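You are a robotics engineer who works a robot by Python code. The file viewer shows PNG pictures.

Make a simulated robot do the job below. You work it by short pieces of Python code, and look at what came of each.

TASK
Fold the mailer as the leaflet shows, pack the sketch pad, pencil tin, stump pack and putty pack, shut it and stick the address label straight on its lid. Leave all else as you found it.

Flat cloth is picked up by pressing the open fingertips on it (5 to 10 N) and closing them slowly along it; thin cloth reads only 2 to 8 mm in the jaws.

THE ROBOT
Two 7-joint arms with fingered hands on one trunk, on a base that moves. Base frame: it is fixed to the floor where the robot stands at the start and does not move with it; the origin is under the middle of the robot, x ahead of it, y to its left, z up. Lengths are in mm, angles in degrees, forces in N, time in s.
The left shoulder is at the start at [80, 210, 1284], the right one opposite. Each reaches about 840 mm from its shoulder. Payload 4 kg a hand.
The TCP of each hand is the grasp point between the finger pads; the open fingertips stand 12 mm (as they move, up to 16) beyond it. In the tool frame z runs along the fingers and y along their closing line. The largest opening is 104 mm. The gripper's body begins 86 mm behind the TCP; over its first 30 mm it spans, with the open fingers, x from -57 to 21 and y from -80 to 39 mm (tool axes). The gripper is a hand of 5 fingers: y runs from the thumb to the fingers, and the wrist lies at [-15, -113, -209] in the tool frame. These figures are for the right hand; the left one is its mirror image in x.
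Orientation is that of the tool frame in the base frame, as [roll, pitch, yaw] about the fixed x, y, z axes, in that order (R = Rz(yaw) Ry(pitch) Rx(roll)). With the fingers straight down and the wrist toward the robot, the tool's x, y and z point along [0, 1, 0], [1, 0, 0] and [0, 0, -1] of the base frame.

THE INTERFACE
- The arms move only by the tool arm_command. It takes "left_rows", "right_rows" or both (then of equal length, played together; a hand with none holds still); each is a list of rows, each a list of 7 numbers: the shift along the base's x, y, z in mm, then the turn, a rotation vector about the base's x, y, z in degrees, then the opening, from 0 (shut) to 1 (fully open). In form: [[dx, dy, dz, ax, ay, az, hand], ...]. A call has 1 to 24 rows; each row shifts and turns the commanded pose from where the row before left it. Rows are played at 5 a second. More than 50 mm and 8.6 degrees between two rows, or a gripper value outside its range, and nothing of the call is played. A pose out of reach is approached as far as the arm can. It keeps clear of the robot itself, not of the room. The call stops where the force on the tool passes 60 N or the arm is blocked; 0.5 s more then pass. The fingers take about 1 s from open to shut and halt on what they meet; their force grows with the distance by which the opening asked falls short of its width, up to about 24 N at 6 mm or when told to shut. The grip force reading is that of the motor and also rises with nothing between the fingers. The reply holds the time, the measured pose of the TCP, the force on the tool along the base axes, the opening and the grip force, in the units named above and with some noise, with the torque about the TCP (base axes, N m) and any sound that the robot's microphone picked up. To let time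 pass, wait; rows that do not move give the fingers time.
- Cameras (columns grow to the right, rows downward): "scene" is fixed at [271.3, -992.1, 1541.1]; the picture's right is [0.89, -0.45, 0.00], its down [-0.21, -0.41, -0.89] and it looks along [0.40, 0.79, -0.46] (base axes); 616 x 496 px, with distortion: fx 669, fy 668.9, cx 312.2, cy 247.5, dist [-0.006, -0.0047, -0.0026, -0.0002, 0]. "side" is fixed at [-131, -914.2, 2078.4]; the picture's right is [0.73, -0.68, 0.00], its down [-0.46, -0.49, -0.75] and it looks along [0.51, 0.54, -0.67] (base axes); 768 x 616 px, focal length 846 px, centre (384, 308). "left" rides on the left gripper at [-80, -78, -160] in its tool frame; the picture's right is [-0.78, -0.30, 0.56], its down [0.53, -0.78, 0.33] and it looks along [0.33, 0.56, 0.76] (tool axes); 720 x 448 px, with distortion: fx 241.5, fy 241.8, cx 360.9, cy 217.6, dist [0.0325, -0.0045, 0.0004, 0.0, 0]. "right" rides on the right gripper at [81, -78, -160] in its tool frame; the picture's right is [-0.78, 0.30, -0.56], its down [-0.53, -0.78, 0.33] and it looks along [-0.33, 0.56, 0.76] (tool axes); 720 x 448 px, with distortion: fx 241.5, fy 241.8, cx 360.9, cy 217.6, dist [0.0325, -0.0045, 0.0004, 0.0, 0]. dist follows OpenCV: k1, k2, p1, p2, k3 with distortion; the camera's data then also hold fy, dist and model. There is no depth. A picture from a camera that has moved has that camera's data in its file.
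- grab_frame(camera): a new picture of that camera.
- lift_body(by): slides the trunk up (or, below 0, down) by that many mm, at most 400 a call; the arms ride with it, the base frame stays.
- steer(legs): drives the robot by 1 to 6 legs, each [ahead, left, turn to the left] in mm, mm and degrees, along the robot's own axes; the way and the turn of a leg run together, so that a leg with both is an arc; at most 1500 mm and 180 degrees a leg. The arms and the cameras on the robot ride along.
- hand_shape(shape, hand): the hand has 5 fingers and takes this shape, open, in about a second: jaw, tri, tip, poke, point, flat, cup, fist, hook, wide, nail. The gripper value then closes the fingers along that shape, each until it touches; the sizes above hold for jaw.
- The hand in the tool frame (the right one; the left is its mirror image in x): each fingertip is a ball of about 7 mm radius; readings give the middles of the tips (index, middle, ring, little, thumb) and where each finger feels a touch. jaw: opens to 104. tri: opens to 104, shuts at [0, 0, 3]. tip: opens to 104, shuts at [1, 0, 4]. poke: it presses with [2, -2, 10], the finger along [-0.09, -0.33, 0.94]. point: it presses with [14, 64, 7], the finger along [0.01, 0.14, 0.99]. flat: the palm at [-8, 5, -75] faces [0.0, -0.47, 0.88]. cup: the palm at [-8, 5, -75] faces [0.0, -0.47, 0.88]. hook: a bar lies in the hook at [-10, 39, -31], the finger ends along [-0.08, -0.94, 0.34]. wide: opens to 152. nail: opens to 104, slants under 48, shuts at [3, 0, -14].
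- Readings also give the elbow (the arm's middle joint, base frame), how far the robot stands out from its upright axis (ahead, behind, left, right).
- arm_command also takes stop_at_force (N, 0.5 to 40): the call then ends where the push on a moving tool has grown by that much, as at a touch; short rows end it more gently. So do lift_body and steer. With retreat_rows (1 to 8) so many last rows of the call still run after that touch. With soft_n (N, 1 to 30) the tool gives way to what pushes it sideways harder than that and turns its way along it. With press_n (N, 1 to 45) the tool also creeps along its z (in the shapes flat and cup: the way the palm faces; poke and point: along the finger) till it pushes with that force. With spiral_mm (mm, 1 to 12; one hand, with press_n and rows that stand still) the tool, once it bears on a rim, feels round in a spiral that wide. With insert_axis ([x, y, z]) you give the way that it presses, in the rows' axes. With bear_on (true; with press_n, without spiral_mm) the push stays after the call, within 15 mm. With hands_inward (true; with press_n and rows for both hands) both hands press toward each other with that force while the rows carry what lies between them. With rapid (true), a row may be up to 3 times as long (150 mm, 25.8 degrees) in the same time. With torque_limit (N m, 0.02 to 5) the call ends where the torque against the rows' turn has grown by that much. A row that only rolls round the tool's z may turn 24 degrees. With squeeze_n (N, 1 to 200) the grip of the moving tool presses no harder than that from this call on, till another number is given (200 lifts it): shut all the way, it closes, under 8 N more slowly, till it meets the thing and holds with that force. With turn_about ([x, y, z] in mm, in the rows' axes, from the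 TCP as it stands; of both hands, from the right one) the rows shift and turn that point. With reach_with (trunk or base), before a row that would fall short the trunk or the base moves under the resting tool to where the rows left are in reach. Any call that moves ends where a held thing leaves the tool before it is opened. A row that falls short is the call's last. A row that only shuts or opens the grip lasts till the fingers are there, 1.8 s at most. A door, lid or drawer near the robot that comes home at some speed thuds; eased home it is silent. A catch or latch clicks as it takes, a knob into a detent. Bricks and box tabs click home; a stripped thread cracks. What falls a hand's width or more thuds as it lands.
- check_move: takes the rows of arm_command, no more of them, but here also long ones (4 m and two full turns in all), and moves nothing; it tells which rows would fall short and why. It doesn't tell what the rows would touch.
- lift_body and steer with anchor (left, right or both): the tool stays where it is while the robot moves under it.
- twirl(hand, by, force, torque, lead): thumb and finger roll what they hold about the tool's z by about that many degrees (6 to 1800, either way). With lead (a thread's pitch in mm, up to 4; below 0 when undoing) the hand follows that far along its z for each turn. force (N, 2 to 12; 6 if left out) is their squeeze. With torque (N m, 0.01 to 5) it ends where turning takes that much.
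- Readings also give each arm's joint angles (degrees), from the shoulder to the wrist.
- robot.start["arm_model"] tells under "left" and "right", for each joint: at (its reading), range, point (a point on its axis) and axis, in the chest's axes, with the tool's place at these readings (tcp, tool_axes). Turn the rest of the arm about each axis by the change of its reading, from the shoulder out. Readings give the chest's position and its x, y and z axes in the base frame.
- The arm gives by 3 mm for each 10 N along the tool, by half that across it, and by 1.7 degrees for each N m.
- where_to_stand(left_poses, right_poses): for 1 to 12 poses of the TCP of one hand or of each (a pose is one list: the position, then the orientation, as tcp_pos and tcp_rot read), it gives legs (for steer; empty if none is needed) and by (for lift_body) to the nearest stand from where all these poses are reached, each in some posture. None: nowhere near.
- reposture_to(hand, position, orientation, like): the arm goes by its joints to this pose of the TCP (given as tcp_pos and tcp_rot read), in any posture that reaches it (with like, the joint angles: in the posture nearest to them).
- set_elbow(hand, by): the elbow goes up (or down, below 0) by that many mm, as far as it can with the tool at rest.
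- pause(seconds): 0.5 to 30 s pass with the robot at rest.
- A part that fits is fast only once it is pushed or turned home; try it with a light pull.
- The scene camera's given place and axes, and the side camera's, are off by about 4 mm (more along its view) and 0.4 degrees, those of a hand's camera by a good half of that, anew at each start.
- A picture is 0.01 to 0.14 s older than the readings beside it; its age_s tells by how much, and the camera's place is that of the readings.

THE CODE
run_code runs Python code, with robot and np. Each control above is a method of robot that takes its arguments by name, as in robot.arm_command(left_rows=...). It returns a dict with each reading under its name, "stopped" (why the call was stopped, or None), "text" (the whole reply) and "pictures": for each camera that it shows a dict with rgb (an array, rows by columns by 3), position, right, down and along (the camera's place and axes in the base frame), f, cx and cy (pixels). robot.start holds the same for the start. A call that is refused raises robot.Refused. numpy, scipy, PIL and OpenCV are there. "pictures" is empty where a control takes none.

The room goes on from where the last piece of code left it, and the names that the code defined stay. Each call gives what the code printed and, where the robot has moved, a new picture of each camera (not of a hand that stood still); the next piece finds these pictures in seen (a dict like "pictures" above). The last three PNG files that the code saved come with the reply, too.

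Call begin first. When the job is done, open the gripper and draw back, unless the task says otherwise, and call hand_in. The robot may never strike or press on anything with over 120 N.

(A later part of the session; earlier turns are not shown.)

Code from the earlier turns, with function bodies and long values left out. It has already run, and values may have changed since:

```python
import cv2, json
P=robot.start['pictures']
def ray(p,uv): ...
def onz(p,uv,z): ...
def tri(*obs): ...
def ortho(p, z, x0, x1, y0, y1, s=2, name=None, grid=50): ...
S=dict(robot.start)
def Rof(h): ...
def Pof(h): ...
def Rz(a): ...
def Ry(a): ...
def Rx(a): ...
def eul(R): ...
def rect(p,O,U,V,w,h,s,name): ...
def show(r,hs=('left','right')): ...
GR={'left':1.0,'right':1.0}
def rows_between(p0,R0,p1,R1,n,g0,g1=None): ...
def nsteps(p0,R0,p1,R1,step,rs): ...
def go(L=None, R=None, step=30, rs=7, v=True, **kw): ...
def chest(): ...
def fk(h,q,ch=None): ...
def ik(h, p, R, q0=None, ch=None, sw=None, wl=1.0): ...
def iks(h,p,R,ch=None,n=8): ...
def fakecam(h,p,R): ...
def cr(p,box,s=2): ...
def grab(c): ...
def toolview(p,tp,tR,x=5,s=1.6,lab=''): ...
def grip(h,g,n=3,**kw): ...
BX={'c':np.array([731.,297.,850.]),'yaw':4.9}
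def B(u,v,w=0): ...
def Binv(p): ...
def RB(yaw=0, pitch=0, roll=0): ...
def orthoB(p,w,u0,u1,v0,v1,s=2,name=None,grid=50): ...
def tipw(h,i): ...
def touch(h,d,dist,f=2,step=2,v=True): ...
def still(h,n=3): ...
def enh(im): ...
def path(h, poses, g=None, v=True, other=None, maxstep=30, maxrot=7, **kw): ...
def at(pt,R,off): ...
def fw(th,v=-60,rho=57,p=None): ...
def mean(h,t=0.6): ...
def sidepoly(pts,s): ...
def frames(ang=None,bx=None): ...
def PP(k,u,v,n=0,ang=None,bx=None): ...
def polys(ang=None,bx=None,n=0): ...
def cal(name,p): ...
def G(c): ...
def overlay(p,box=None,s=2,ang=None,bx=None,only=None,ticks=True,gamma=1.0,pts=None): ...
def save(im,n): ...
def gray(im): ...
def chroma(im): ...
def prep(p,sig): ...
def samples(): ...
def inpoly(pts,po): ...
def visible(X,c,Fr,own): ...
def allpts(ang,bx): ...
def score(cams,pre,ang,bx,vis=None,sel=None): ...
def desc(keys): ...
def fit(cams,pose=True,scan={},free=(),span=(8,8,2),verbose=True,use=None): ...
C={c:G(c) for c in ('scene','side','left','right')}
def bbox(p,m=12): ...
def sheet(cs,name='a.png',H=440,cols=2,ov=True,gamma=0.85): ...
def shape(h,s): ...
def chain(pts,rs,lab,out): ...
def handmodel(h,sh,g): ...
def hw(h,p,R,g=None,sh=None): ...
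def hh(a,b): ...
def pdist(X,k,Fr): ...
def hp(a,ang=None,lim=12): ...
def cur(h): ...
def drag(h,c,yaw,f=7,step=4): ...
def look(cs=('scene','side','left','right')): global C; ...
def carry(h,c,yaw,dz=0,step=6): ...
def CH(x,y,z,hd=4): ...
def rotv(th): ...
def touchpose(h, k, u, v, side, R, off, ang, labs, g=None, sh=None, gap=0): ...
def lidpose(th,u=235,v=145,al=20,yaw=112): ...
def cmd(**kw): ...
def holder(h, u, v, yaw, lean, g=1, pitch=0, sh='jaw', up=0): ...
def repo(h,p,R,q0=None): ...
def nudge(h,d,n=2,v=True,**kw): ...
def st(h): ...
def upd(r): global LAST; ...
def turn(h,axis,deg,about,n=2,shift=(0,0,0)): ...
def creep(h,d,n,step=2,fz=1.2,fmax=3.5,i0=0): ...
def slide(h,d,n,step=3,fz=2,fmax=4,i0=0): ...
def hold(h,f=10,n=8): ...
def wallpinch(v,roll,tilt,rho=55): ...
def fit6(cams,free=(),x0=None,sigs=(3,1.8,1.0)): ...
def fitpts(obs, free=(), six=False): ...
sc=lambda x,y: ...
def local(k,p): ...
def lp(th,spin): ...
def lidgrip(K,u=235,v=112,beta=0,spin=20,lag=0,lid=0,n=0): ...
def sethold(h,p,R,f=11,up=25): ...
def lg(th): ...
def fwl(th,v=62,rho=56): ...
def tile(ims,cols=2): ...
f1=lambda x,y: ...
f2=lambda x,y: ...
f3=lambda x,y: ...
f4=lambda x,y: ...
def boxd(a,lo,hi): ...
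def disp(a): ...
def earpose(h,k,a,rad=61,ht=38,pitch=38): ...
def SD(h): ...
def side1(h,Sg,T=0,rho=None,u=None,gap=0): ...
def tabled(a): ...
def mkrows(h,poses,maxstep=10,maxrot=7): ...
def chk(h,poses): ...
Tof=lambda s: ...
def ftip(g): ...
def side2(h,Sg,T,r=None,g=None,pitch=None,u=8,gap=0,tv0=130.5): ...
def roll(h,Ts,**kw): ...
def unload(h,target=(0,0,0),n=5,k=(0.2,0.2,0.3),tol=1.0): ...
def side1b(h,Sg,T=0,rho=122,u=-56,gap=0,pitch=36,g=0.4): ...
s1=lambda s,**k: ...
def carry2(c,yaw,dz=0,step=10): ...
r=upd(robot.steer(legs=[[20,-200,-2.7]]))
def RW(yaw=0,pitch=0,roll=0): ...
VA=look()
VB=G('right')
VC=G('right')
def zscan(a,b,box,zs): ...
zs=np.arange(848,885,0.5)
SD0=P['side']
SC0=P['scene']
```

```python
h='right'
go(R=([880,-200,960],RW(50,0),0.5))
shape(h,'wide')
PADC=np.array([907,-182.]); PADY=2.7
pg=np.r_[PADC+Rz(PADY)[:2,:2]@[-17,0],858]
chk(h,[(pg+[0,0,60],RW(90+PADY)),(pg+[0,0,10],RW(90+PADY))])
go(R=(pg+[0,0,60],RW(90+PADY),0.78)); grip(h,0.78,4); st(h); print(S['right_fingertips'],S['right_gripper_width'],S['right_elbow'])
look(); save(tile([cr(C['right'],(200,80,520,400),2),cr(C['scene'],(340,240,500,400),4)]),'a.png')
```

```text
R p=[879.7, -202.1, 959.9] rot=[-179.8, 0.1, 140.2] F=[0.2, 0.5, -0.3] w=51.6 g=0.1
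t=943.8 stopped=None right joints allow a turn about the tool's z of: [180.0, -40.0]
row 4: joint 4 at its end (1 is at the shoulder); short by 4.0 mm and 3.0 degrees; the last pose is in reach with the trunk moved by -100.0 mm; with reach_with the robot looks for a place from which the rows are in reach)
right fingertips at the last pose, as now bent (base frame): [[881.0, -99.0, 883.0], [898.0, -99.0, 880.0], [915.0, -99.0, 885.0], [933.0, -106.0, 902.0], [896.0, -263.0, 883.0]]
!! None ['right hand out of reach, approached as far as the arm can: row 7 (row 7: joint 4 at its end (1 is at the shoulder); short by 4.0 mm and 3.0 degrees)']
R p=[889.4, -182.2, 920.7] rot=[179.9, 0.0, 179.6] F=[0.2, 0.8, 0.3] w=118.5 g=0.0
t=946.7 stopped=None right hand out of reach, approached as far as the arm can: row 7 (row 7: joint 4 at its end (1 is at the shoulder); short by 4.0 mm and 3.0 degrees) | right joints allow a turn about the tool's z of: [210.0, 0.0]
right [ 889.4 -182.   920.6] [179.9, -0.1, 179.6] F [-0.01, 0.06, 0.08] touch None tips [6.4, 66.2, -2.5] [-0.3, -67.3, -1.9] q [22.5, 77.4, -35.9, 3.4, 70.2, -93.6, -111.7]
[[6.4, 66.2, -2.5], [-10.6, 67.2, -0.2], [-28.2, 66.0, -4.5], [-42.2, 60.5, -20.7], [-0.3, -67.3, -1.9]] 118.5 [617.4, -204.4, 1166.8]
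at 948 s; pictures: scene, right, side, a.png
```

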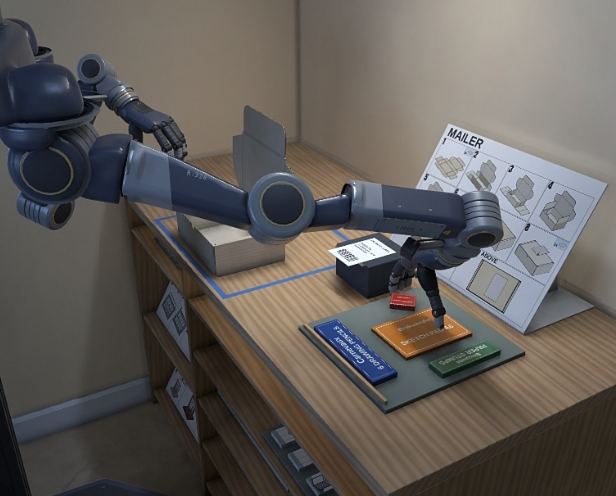

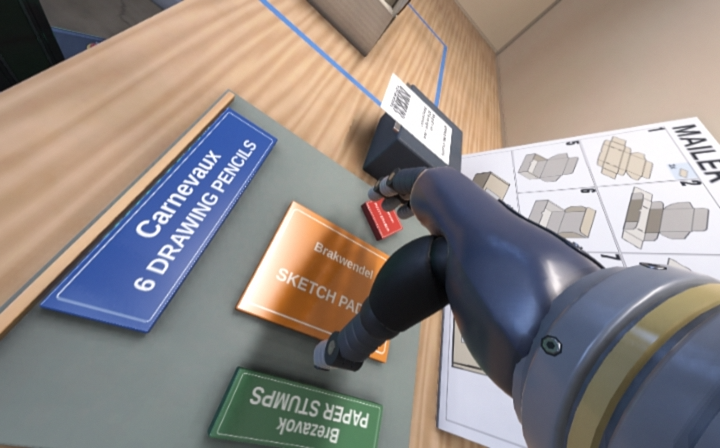

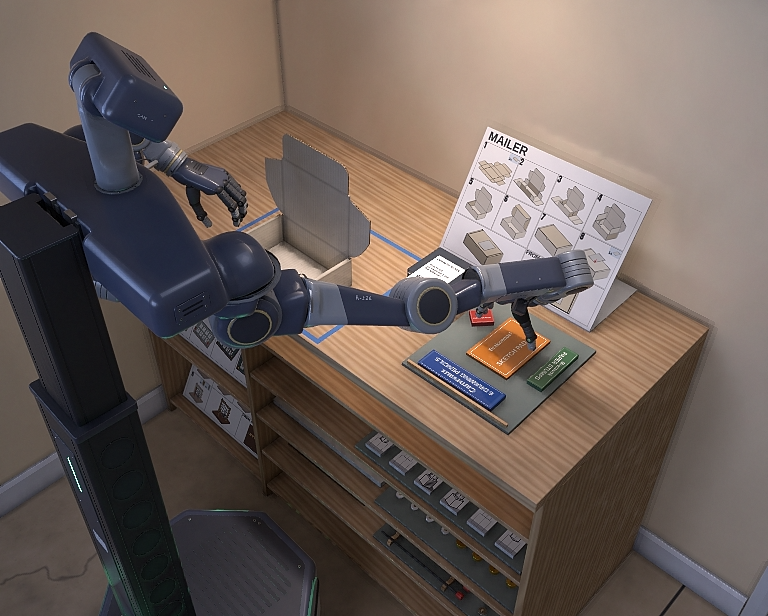

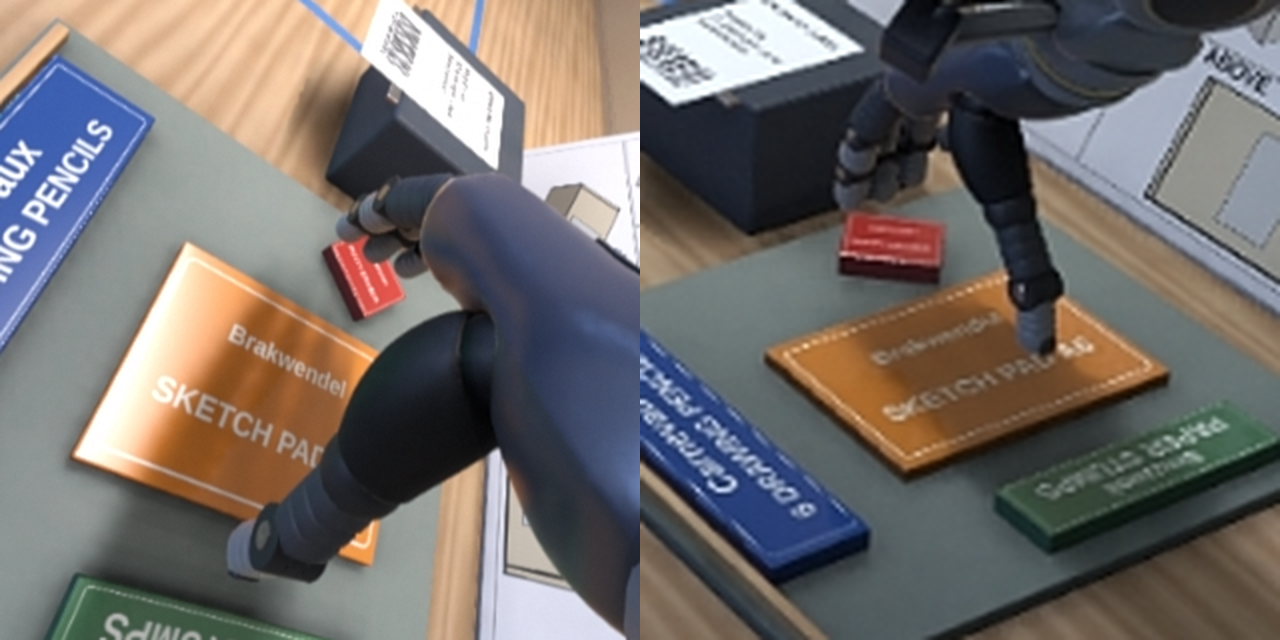

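```python
go(R=(Pof(h)+[-20,0,5],RW(85)),v=False)
r=upd(robot.steer(legs=[[28,-50,0]],anchor='right')); print(r['stopped'],S['robot x, y, heading'],Pof('left'),Pof('right'))
r=upd(robot.lift_body(by=-30,anchor='right')); print(r['stopped'],S['chest position'],Pof('left'),Pof('right'))
RP=RW(90+PADY)@Ry(-6)
go(R=(pg+[0,0,35],RP,0.79)); go(R=(pg+[0,0,18],RP,0.79),step=8); st(h)
look()
save(tile([ortho(C['right'],865,780,1000,-300,-60,3),cr(C['scene'],(360,270,480,380),6),cr(C['side'],(450,290,590,410),5),cr(C['right'],(220,140,460,380),3)]),'a.png')
print([tipw(h,i).round(1) for i in range(5)])
```

```text
None [301.2, 75.7, 0.4] [ 624.5  292.2 1057. ] [ 870.5 -183.5  925.8]
None [303.5, 75.2, 1219.1] [ 622.9  294.2 1026.4] [ 870.2 -181.6  927. ]
R p=[889.6, -183.5, 891.8] rot=[-179.9, 6.1, -177.5] F=[-0.1, 0.0, 0.0] w=120.0 g=0.1
t=952.1 stopped=None right joints allow a turn about the tool's z of: [250.0, -40.0]
R p=[890.7, -182.6, 875.3] rot=[-179.9, 5.9, -177.1] F=[0.0, -0.8, -0.8] w=120.0 g=0.1
t=953.0 stopped=None right joints allow a turn about the tool's z of: [250.0, -40.0]
right [ 890.7 -182.6  875.3] [-179.9, 5.9, -177.1] F [-0.01, 0.06, 0.08] touch None tips [5.7, 67.0, -1.9] [0.2, -67.4, -3.4] q [31.3, 59.1, -39.0, 41.8, 70.1, -93.4, -98.8]
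[array([ 881.5, -116. ,  876.5]), array([ 898.3, -114.6,  876.3]), array([ 914.6, -114.5,  881.9]), array([ 927.7, -117.2,  903.6]), array([ 893.5, -249.9,  878.8])]
at 953 s; pictures: scene, right, left, side, a.png
```

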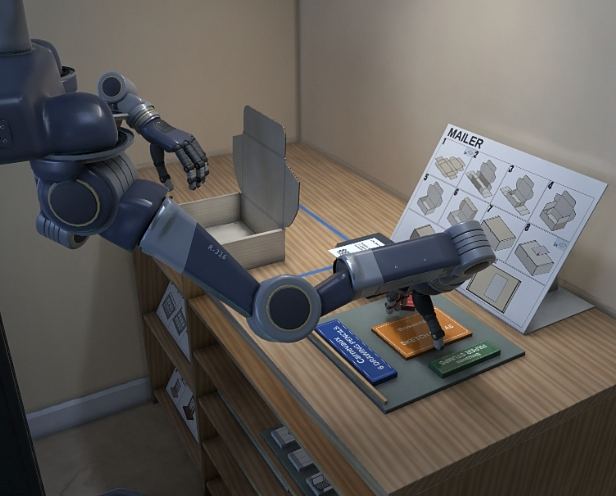

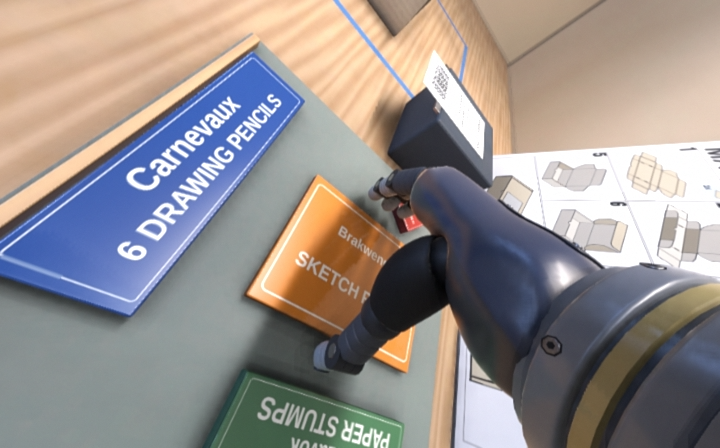

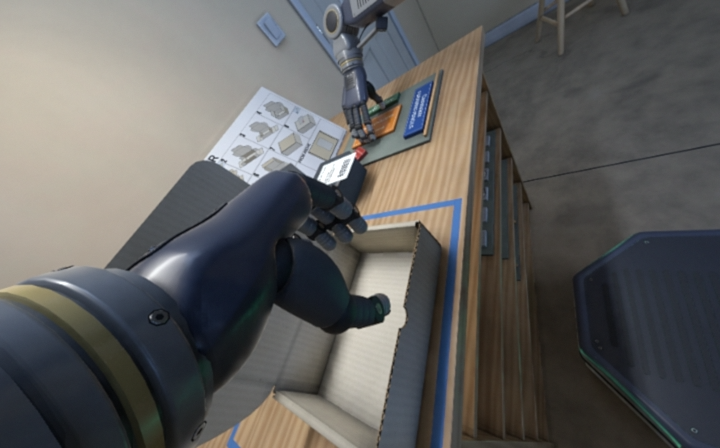

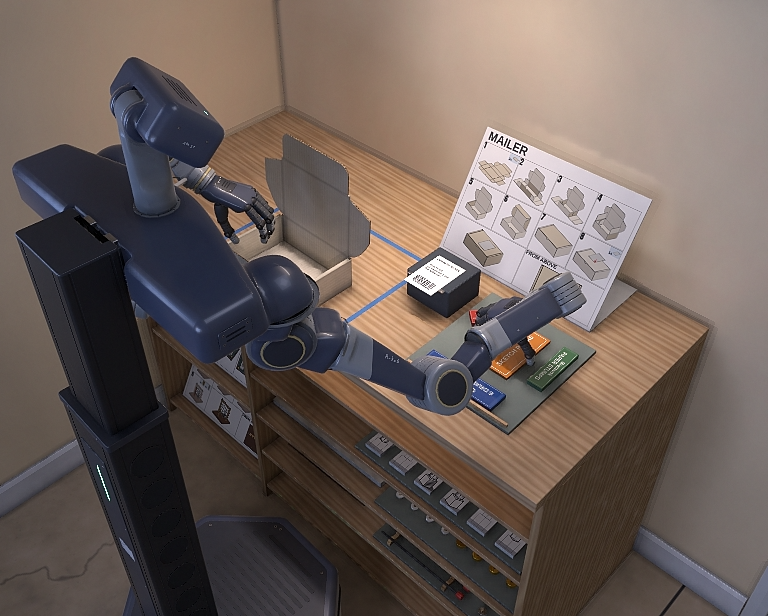

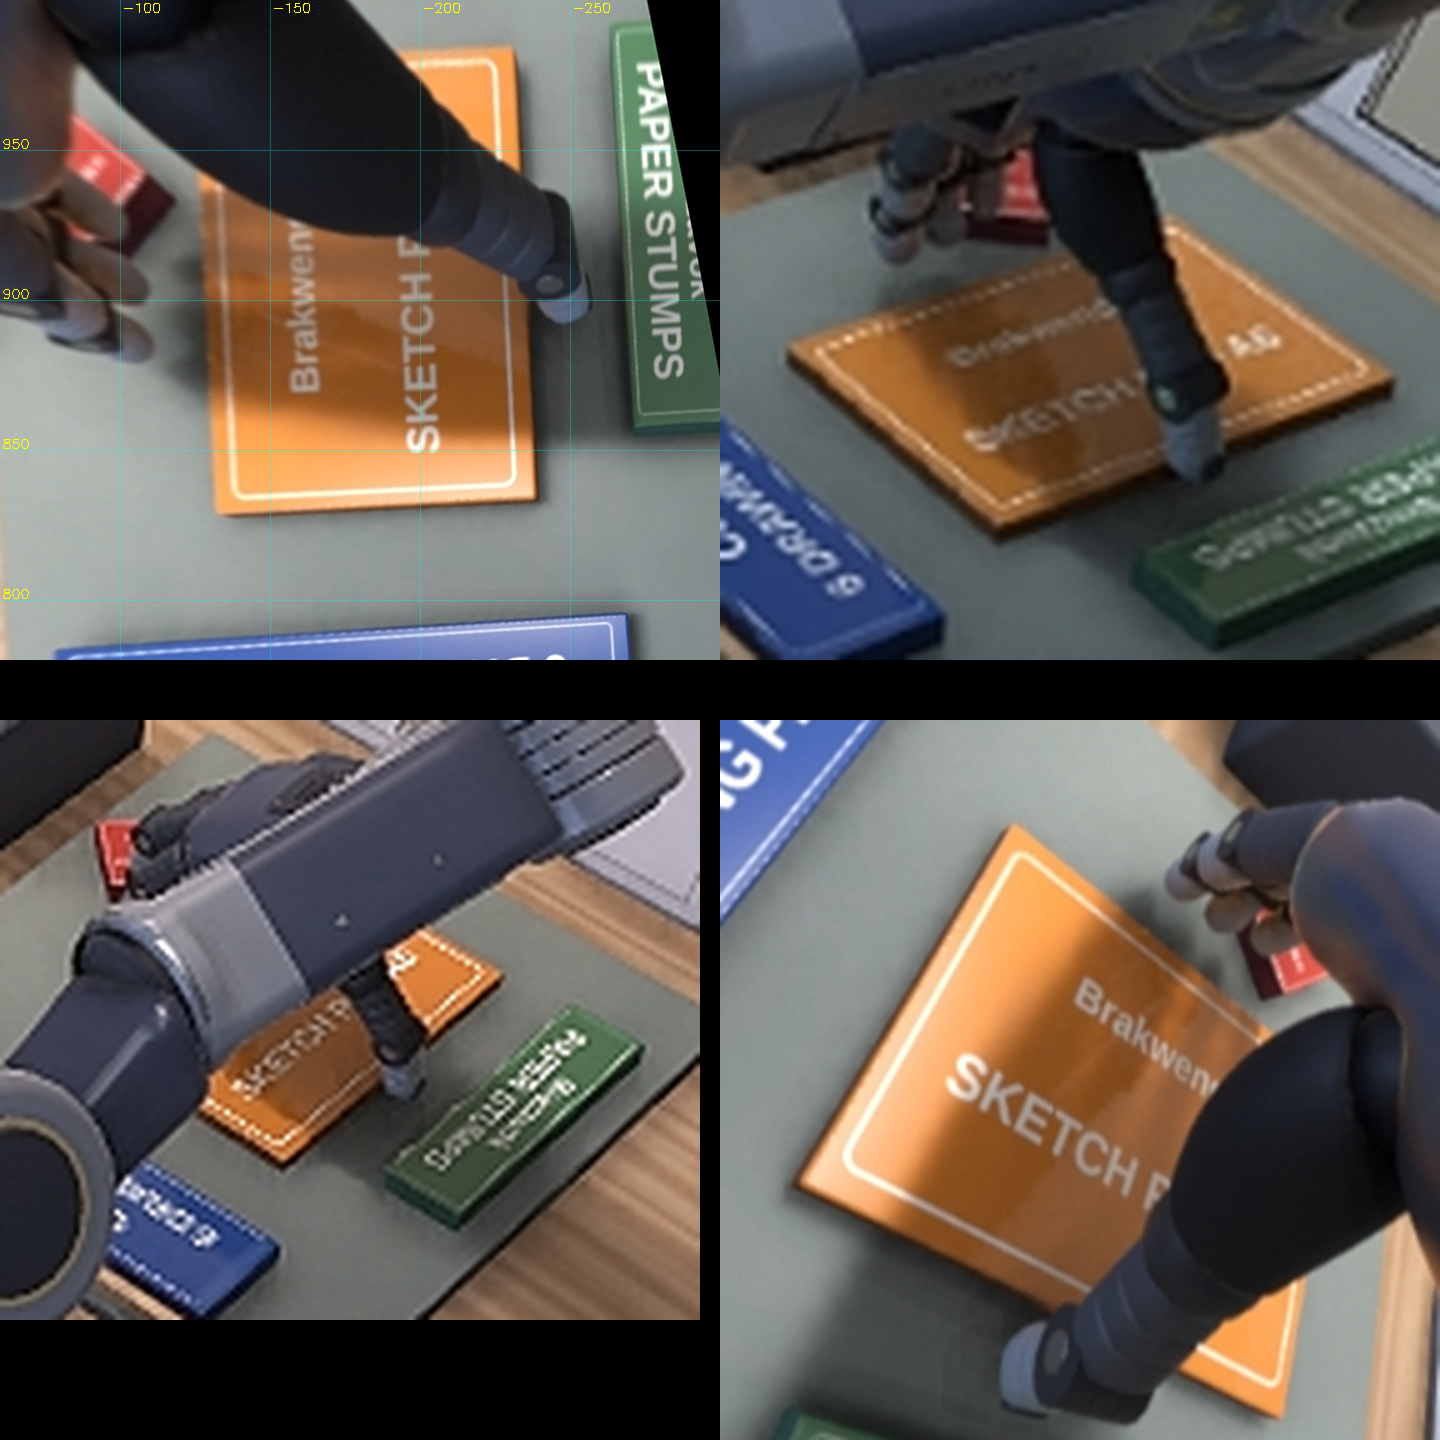

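```python
RP=RW(90+PADY)@Ry(-6)@Rx(-1)
print([ (RP@np.array(t))[2].round(1) for t in S['right_fingertips']])
go(R=(Pof(h)+[3,-1,0],RP,0.76),v=False); grip(h,0.76,3)
touch(h,[0,0,-1],20,f=2,step=1.5); print(mean(h),LAST.get('right_touch'),[tipw(h,i).round(1) for i in range(5)],S['right_gripper_width'])
unload(h,target=(0,0,1.5),k=(0,0,0.3),n=2)
grip(h,0,6,squeeze_n=12); print(mean(h),LAST.get('right_touch'),[tipw(h,i).round(1) for i in range(5)],S['right_gripper_width'],S['right_gripper_force'])
go(R=(Pof(h)+[0,0,20],None),step=4); print(mean(h),LAST.get('right_touch'),S['right_gripper_width'])
look()
save(tile([cr(C['scene'],(360,270,480,380),6),cr(C['side'],(450,290,590,410),5),cr(C['right'],(220,140,460,380),3),cr(C['left'],(320,60,460,190),5)]),'a.png')
```

```text
[np.float64(2.5), np.float64(2.3), np.float64(8.0), np.float64(29.6), np.float64(2.2)]
R p=[894.1, -184.6, 866.1] rot=[179.3, 6.0, -177.2] F=[-0.4, -1.8, 3.0] w=116.8 g=8.4
t=957.0 stopped=stopped in row 11 (right hand): the force on the tool changed by as much as was asked; the commanded pose now lies on the row's line, as far along as the tool got right_touch: [-, -, -, -, [3.5, -68.3, 6.1]] | right joints allow a turn about the tool's z of: [240.0, -30.0] | stopped in row 11 (right hand): the force on the tool changed by as much as was asked; the commanded pose now lies on the row's line, as far along as the tool got
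[-0.13, -1.74, 3.3] [None, None, None, None, [3.3, -64.8, 6.9]] [array([ 884.8, -123.4,  865.4]), array([ 902.5, -121.7,  868.2]), array([ 919.2, -123.5,  869.7]), array([ 932.2, -125.4,  891.2]), array([ 897.3, -244.4,  866.7])] 114.5
unload right [ 892.7 -183.1  864.3] [0.03, 0.5, 2.08] 115.5 0.0
[-0.46, -0.45, 5.74] [[7.0, 50.6, 2.3], [-9.2, 54.6, 6.6], [-27.4, 51.6, 5.8], None, [-0.6, -55.0, 0.1]] [array([ 885.2, -125.5,  864.6]), array([ 901.6, -125.5,  866. ]), array([ 918.8, -127.5,  871.2]), array([ 931.8, -129.8,  888.6]), array([ 896.8, -242.5,  864.7])] 100.8 7.5
!! stopped in row 5 (right hand): the held thing left the tool; the commanded pose is now the measured one []
R p=[893.0, -184.5, 882.0] rot=[179.0, 6.0, -177.2] F=[-0.6, -0.8, 0.8] w=89.8 g=12.0
t=961.9 stopped=stopped in row 5 (right hand): the held thing left the tool; the commanded pose is now the measured one right_touch: [-, -, -, -, [4.2, -41.5, 14.0]] | right joints allow a turn about the tool's z of: [250.0, -30.0] | stopped in row 5 (right hand): the held thing left the tool; the commanded pose is now the measured one
[0.19, -0.33, -0.09] None 60.6
at 963 s; pictures: scene, right, side, a.png
```

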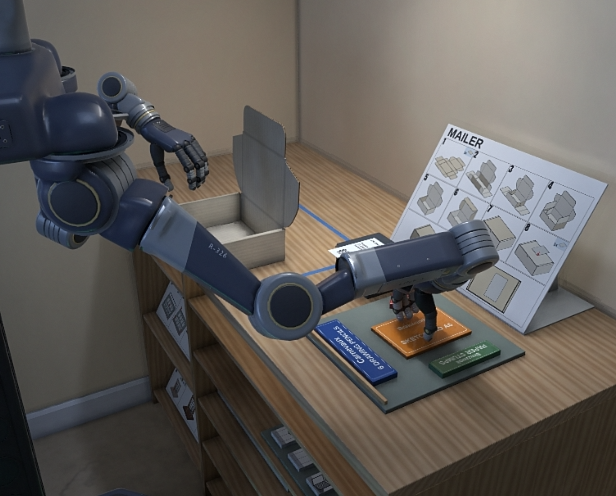

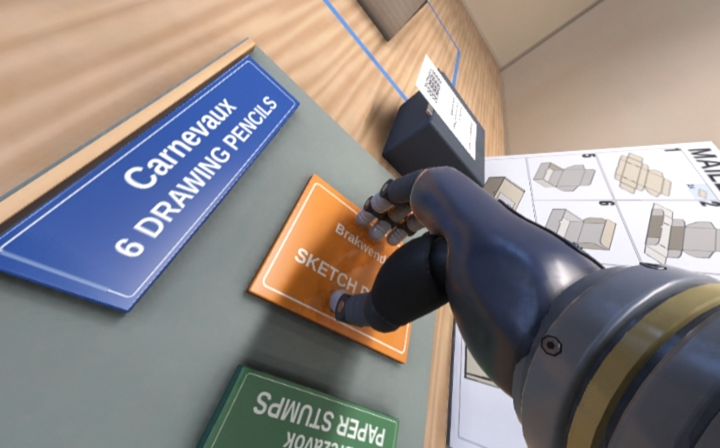

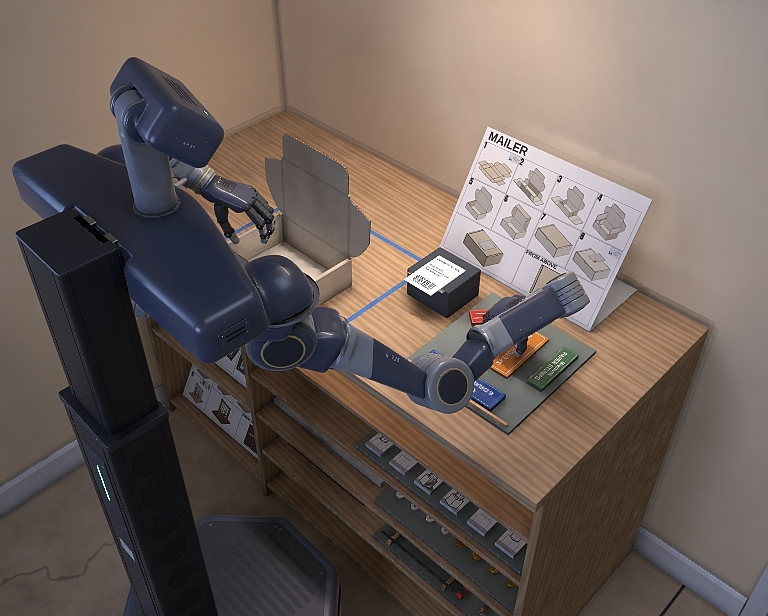

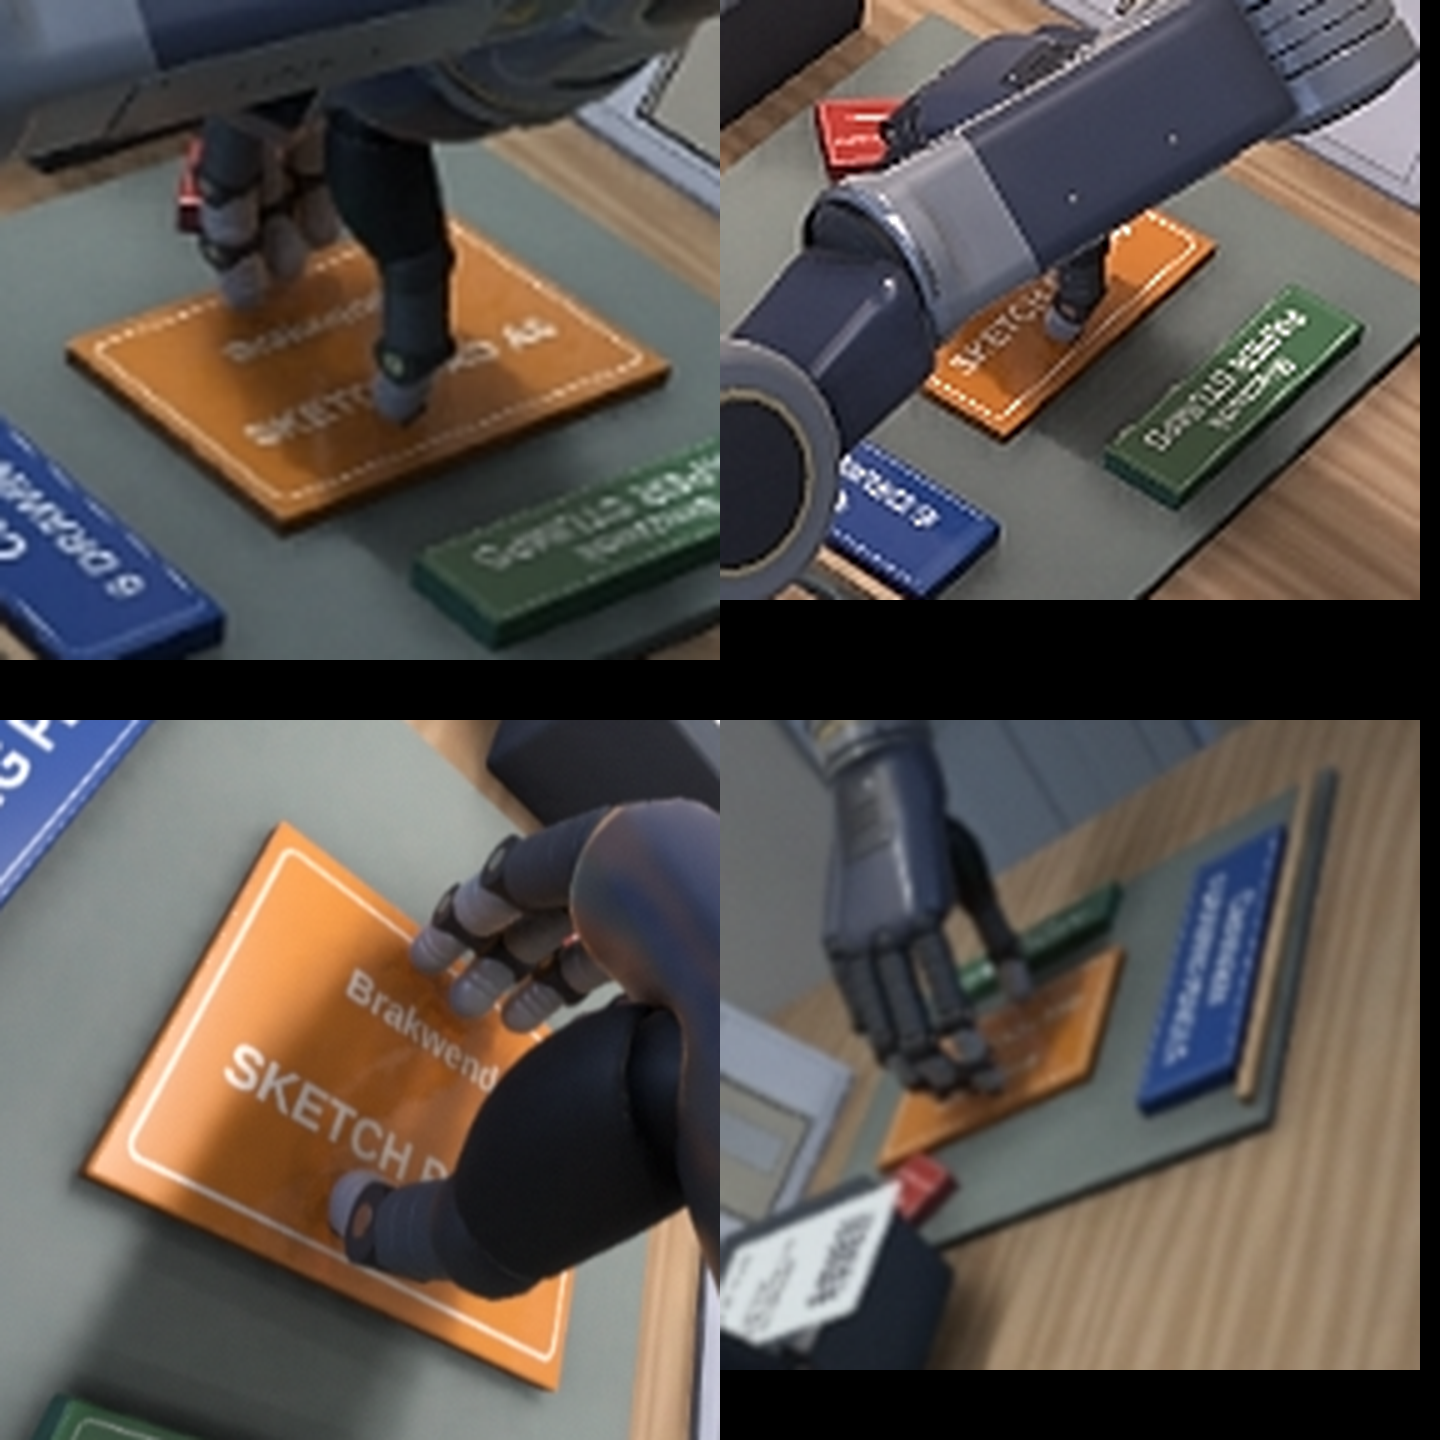

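```python
grip(h,0.3,4,squeeze_n=200)
go(R=([890,-184,885],RW(90+PADY)),v=False); shape(h,'jaw'); grip(h,0.05,6)
def probe(xy,z0):
    go(R=([*xy,z0],None),v=False)
    touch(h,[0,0,-1],25,f=1.5,step=1,v=False); F=mean(h)
    print(xy,Pof(h),F,LAST.get('right_touch'),[tipw(h,i)[2].round(1) for i in range(5)])
    go(R=([*xy,z0+4],None),v=False)
probe((890,-184),884)
go(R=([850,-90,888],None),v=False)
probe((835,-92),880)
go(R=([860,-150,900],None),v=False)
```

```text
(890, -184) [ 889.6 -184.2  879.2] [0.15, 0.41, -0.14] None [np.float64(875.3), np.float64(875.7), np.float64(879.0), np.float64(891.5), np.float64(876.5)]
(835, -92) [834.9 -90.5 870.4] [0.08, 0.44, -0.07] None [np.float64(866.5), np.float64(866.9), np.float64(870.2), np.float64(882.7), np.float64(868.1)]
at 982 s; pictures: scene, right, side
```

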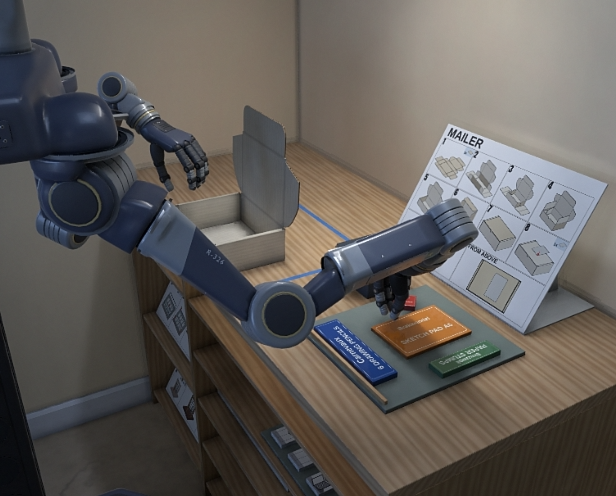

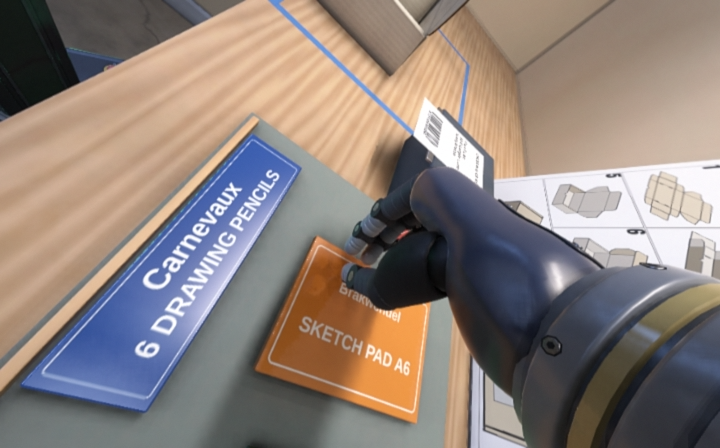

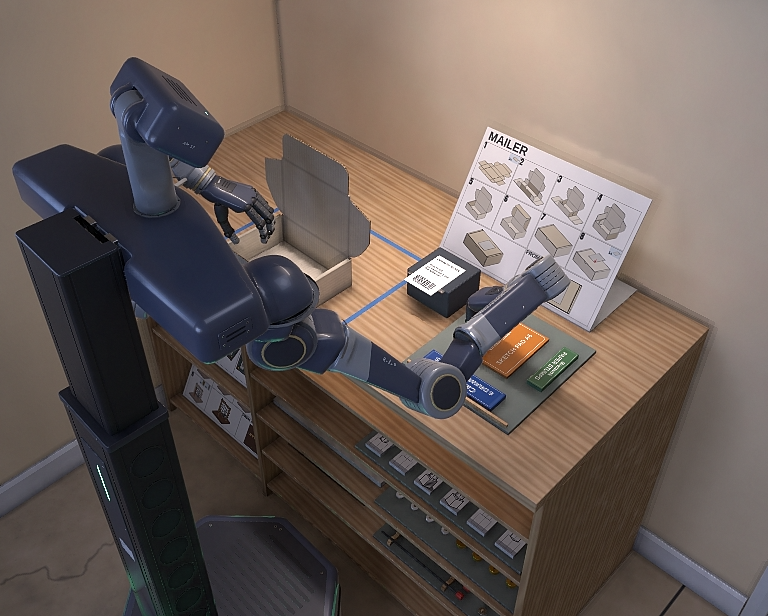

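```python
def probe(xy,z0):
    go(R=([*xy,z0+15],None),v=False); go(R=([*xy,z0],None),step=8,v=False)
    cmd(right_rows=[[0,0,0,0,0,0,GR[h]]]*10,press_n=3)
    print(xy,Pof(h),S['right_mean force'],S['right_force'],LAST.get('right_touch'),[float(tipw(h,i)[2].round(1)) for i in range(5)])
    go(R=([*xy,z0+15],None),v=False)
probe((835,-92),872)
go(R=([860,-150,900],None),v=False)
probe((890,-184),880)
```

```text
(835, -92) [835.9 -92.8 871.6] [0.41, -0.32, 2.68] [-0.1, 0.1, 3.9] [[10.6, 11.1, 11.7], None, None, None, [2.8, -14.0, 11.5]] [867.6, 868.2, 871.5, 884.1, 868.9]
(890, -184) [ 890.6 -183.6  878.7] [-0.14, -0.39, 2.84] [0.2, -0.1, 2.0] [[10.3, 10.2, 11.5], None, None, None, [4.6, -13.9, 12.1]] [874.8, 875.3, 878.6, 891.1, 875.7]
at 993 s; pictures: scene, right, side
```

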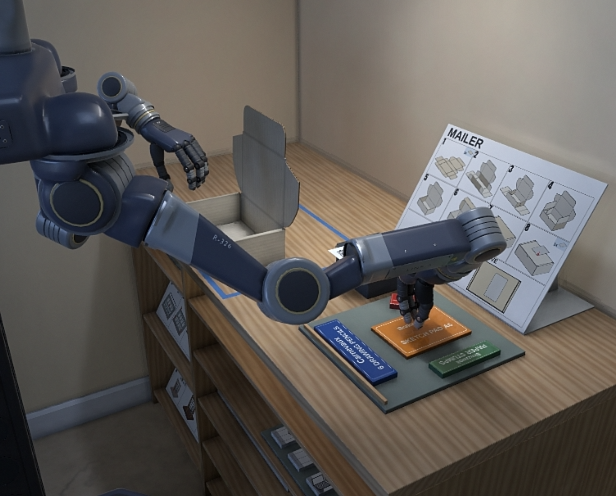

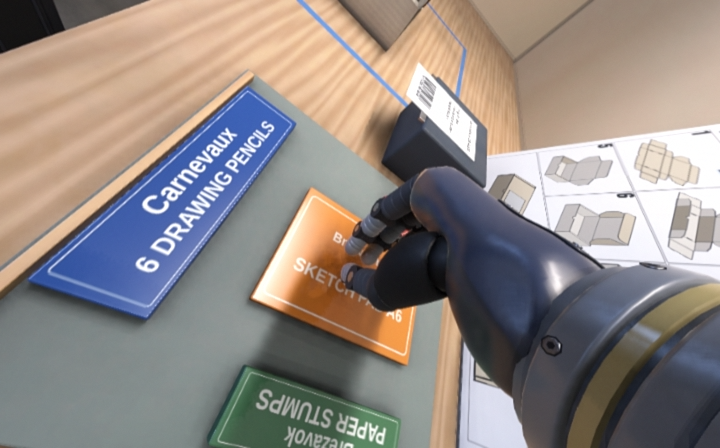

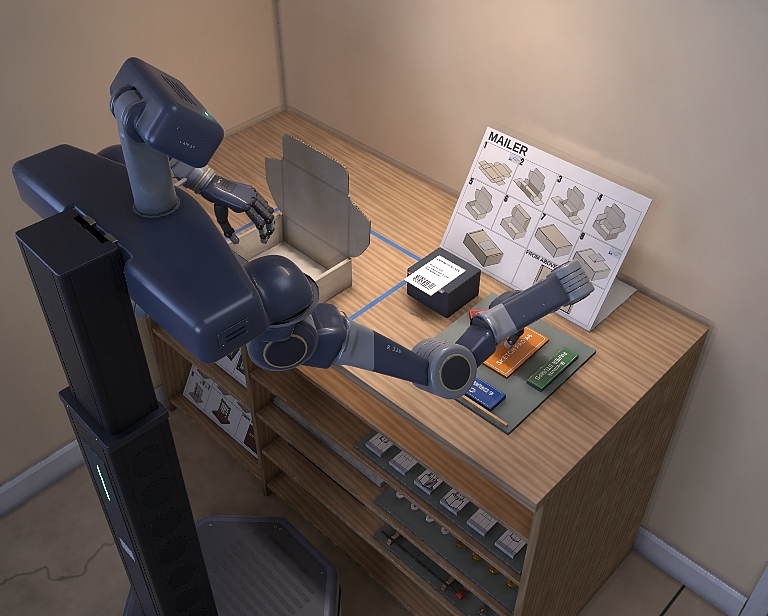

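```python
go(R=([893,-182,905],None),v=False)
shape(h,'wide')
RP=RW(90+PADY)@Ry(-13)@Rx(-1.5)
go(R=([895,-183,890],RP,0.75),v=False); grip(h,0.75,4)
print([float((RP@np.array(t))[2].round(1)) for t in S['right_fingertips']],S['right_gripper_width'])
v_=G('right'); im0=ortho(v_,867,780,1000,-300,-60,3)
go(R=([895,-183,870],RP),step=6,v=False)
cmd(right_rows=[[0,0,0,0,0,0,GR[h]]]*10,press_n=2,insert_axis=[0,0,-1])
def rep(): print(Pof(h),mean(h),LAST.get(h+'_touch'),[tipw(h,i).round(1).tolist() for i in range(5)],S[h+'_gripper_width'],S[h+'_gripper_force'])
rep()
grip(h,0,8,squeeze_n=7); rep()
go(R=(Pof(h)+[0,0,3],None),step=1,v=False); rep()
go(R=(Pof(h)+[0,0,4],None),step=1,v=False); rep()
look()
save(tile([cr(C['scene'],(360,270,480,380),6),im0,cr(C['right'],(220,140,460,380),3),cr(C['left'],(320,60,460,190),5)]),'a.png')
```

```text
[-0.2, 3.5, 9.4, 32.7, -0.3] 116.6
[ 893.6 -183.4  866. ] [-0.18, 0.97, 2.38] [None, None, None, None, [2.9, -71.1, 4.6]] [[885.0, -120.7, 865.3], [901.4, -119.5, 869.0], [916.4, -119.1, 874.9], [926.1, -119.8, 899.7], [896.9, -248.4, 866.6]] 117.0 0.0
[ 895.1 -185.4  866. ] [-1.09, -3.4, 6.35] [[6.5, 54.1, 0.5], [-11.2, 54.4, 5.5], None, None, [0.8, -56.7, 4.6]] [[886.7, -126.8, 864.0], [903.6, -124.5, 866.4], [918.6, -127.9, 872.1], [930.1, -129.7, 892.4], [899.5, -243.4, 862.4]] 100.2 7.0
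[ 895.1 -183.5  868.1] [-0.14, -1.5, 0.88] [[5.4, 54.5, 1.3], [-11.0, 55.3, 4.8], None, None, [0.8, -53.6, 3.0]] [[886.2, -123.4, 865.7], [903.5, -122.5, 868.9], [918.5, -125.9, 874.5], [930.0, -127.8, 894.7], [898.4, -240.8, 864.7]] 100.2 7.1
[ 894.8 -182.4  873.8] [-0.21, -2.32, 3.54] [[6.6, 57.6, 7.8], [-6.6, 59.8, 11.9], None, None, [0.0, -41.5, 3.0]] [[888.0, -128.7, 871.3], [902.8, -126.5, 874.7], [917.8, -127.9, 881.0], [928.9, -132.2, 900.8], [897.8, -231.6, 868.1]] 95.1 7.0
at 1007 s; pictures: scene, right, side, a.png
```

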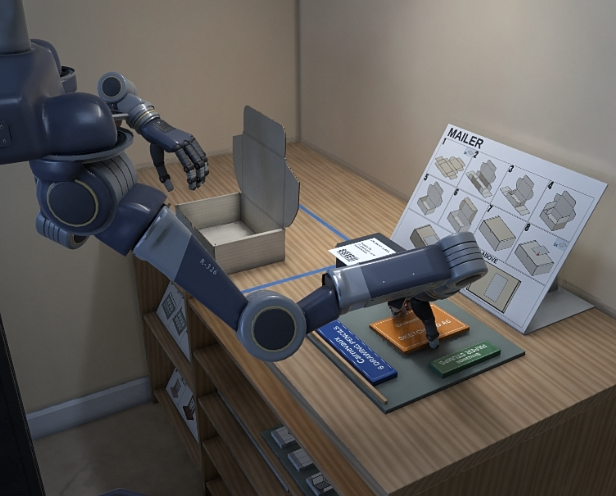

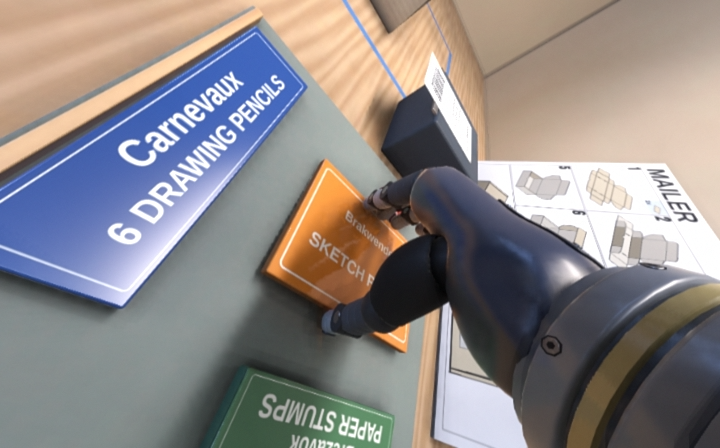

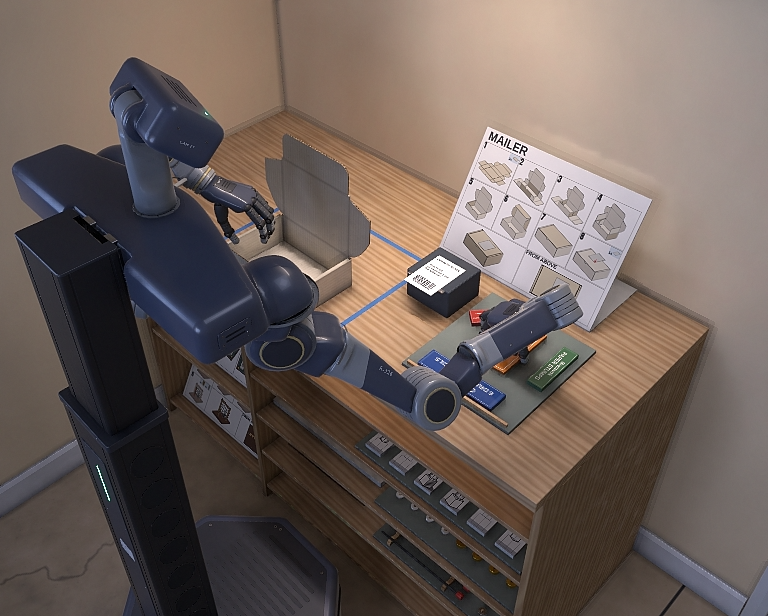

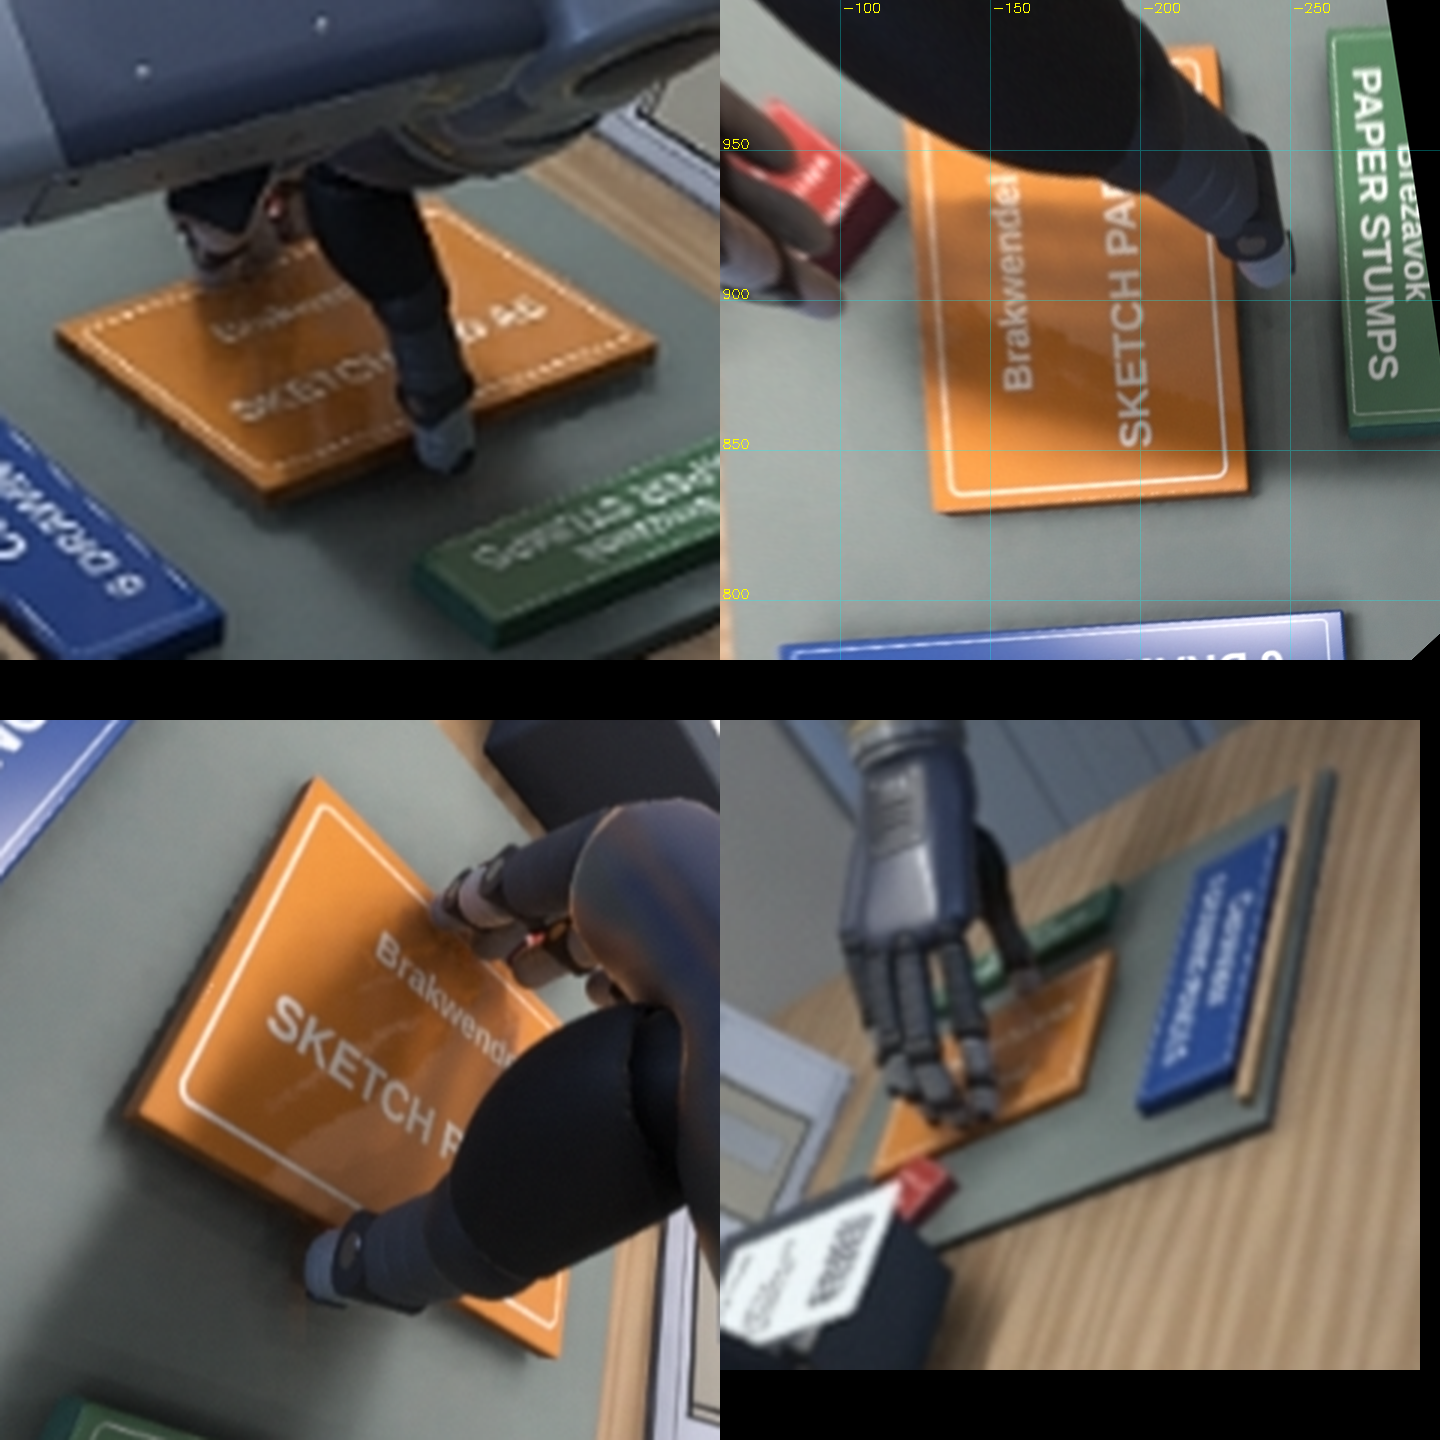

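```python
go(R=(Pof(h)+[0,0,-2],None),v=False)
grip(h,0.76,5,squeeze_n=200); rep()
go(R=(Pof(h)+[0,0,45],None),step=10,v=False)
shape(h,'jaw')
r=upd(robot.steer(legs=[[0,-110,0]],anchor='right')); print(r['stopped'],S['robot x, y, heading'],Pof('left'),Pof('right'))
STC=np.array([924,-284.]); STY=3.0
go(R=([*STC,915],RW(90+STY),0.48)); st(h)
v_=G('right')
save(tile([ortho(v_,873,800,1020,-340,-100,3),ortho(VC,873,800,1020,-340,-100,3)]),'a.png')
```

```text
[ 894.7 -184.7  873.2] [0.02, -0.4, -0.14] None [[885.6, -121.3, 873.4], [902.0, -119.1, 877.1], [916.7, -119.5, 885.1], [928.3, -121.6, 908.4], [897.7, -250.1, 872.1]] 113.0 0.1
None [301.8, -37.9, 0.2] [ 624.2  183.5 1026.6] [ 894.4 -184.9  915.1]
R p=[923.5, -284.6, 913.9] rot=[179.9, 0.1, -176.8] F=[-0.6, 0.3, -0.5] w=49.5 g=0.0
t=1018.2 stopped=None right joints allow a turn about the tool's z of: [210.0, 0.0]
right [ 923.5 -284.6  913.9] [179.9, 0.1, -176.8] F [0.02, -0.4, -0.14] touch None tips [6.2, 31.9, 3.7] [-0.2, -32.5, 2.4] q [19.9, 73.3, -30.0, 17.2, 64.8, -96.9, -102.6]
at 1018 s; pictures: scene, right, left, side, a.png
```

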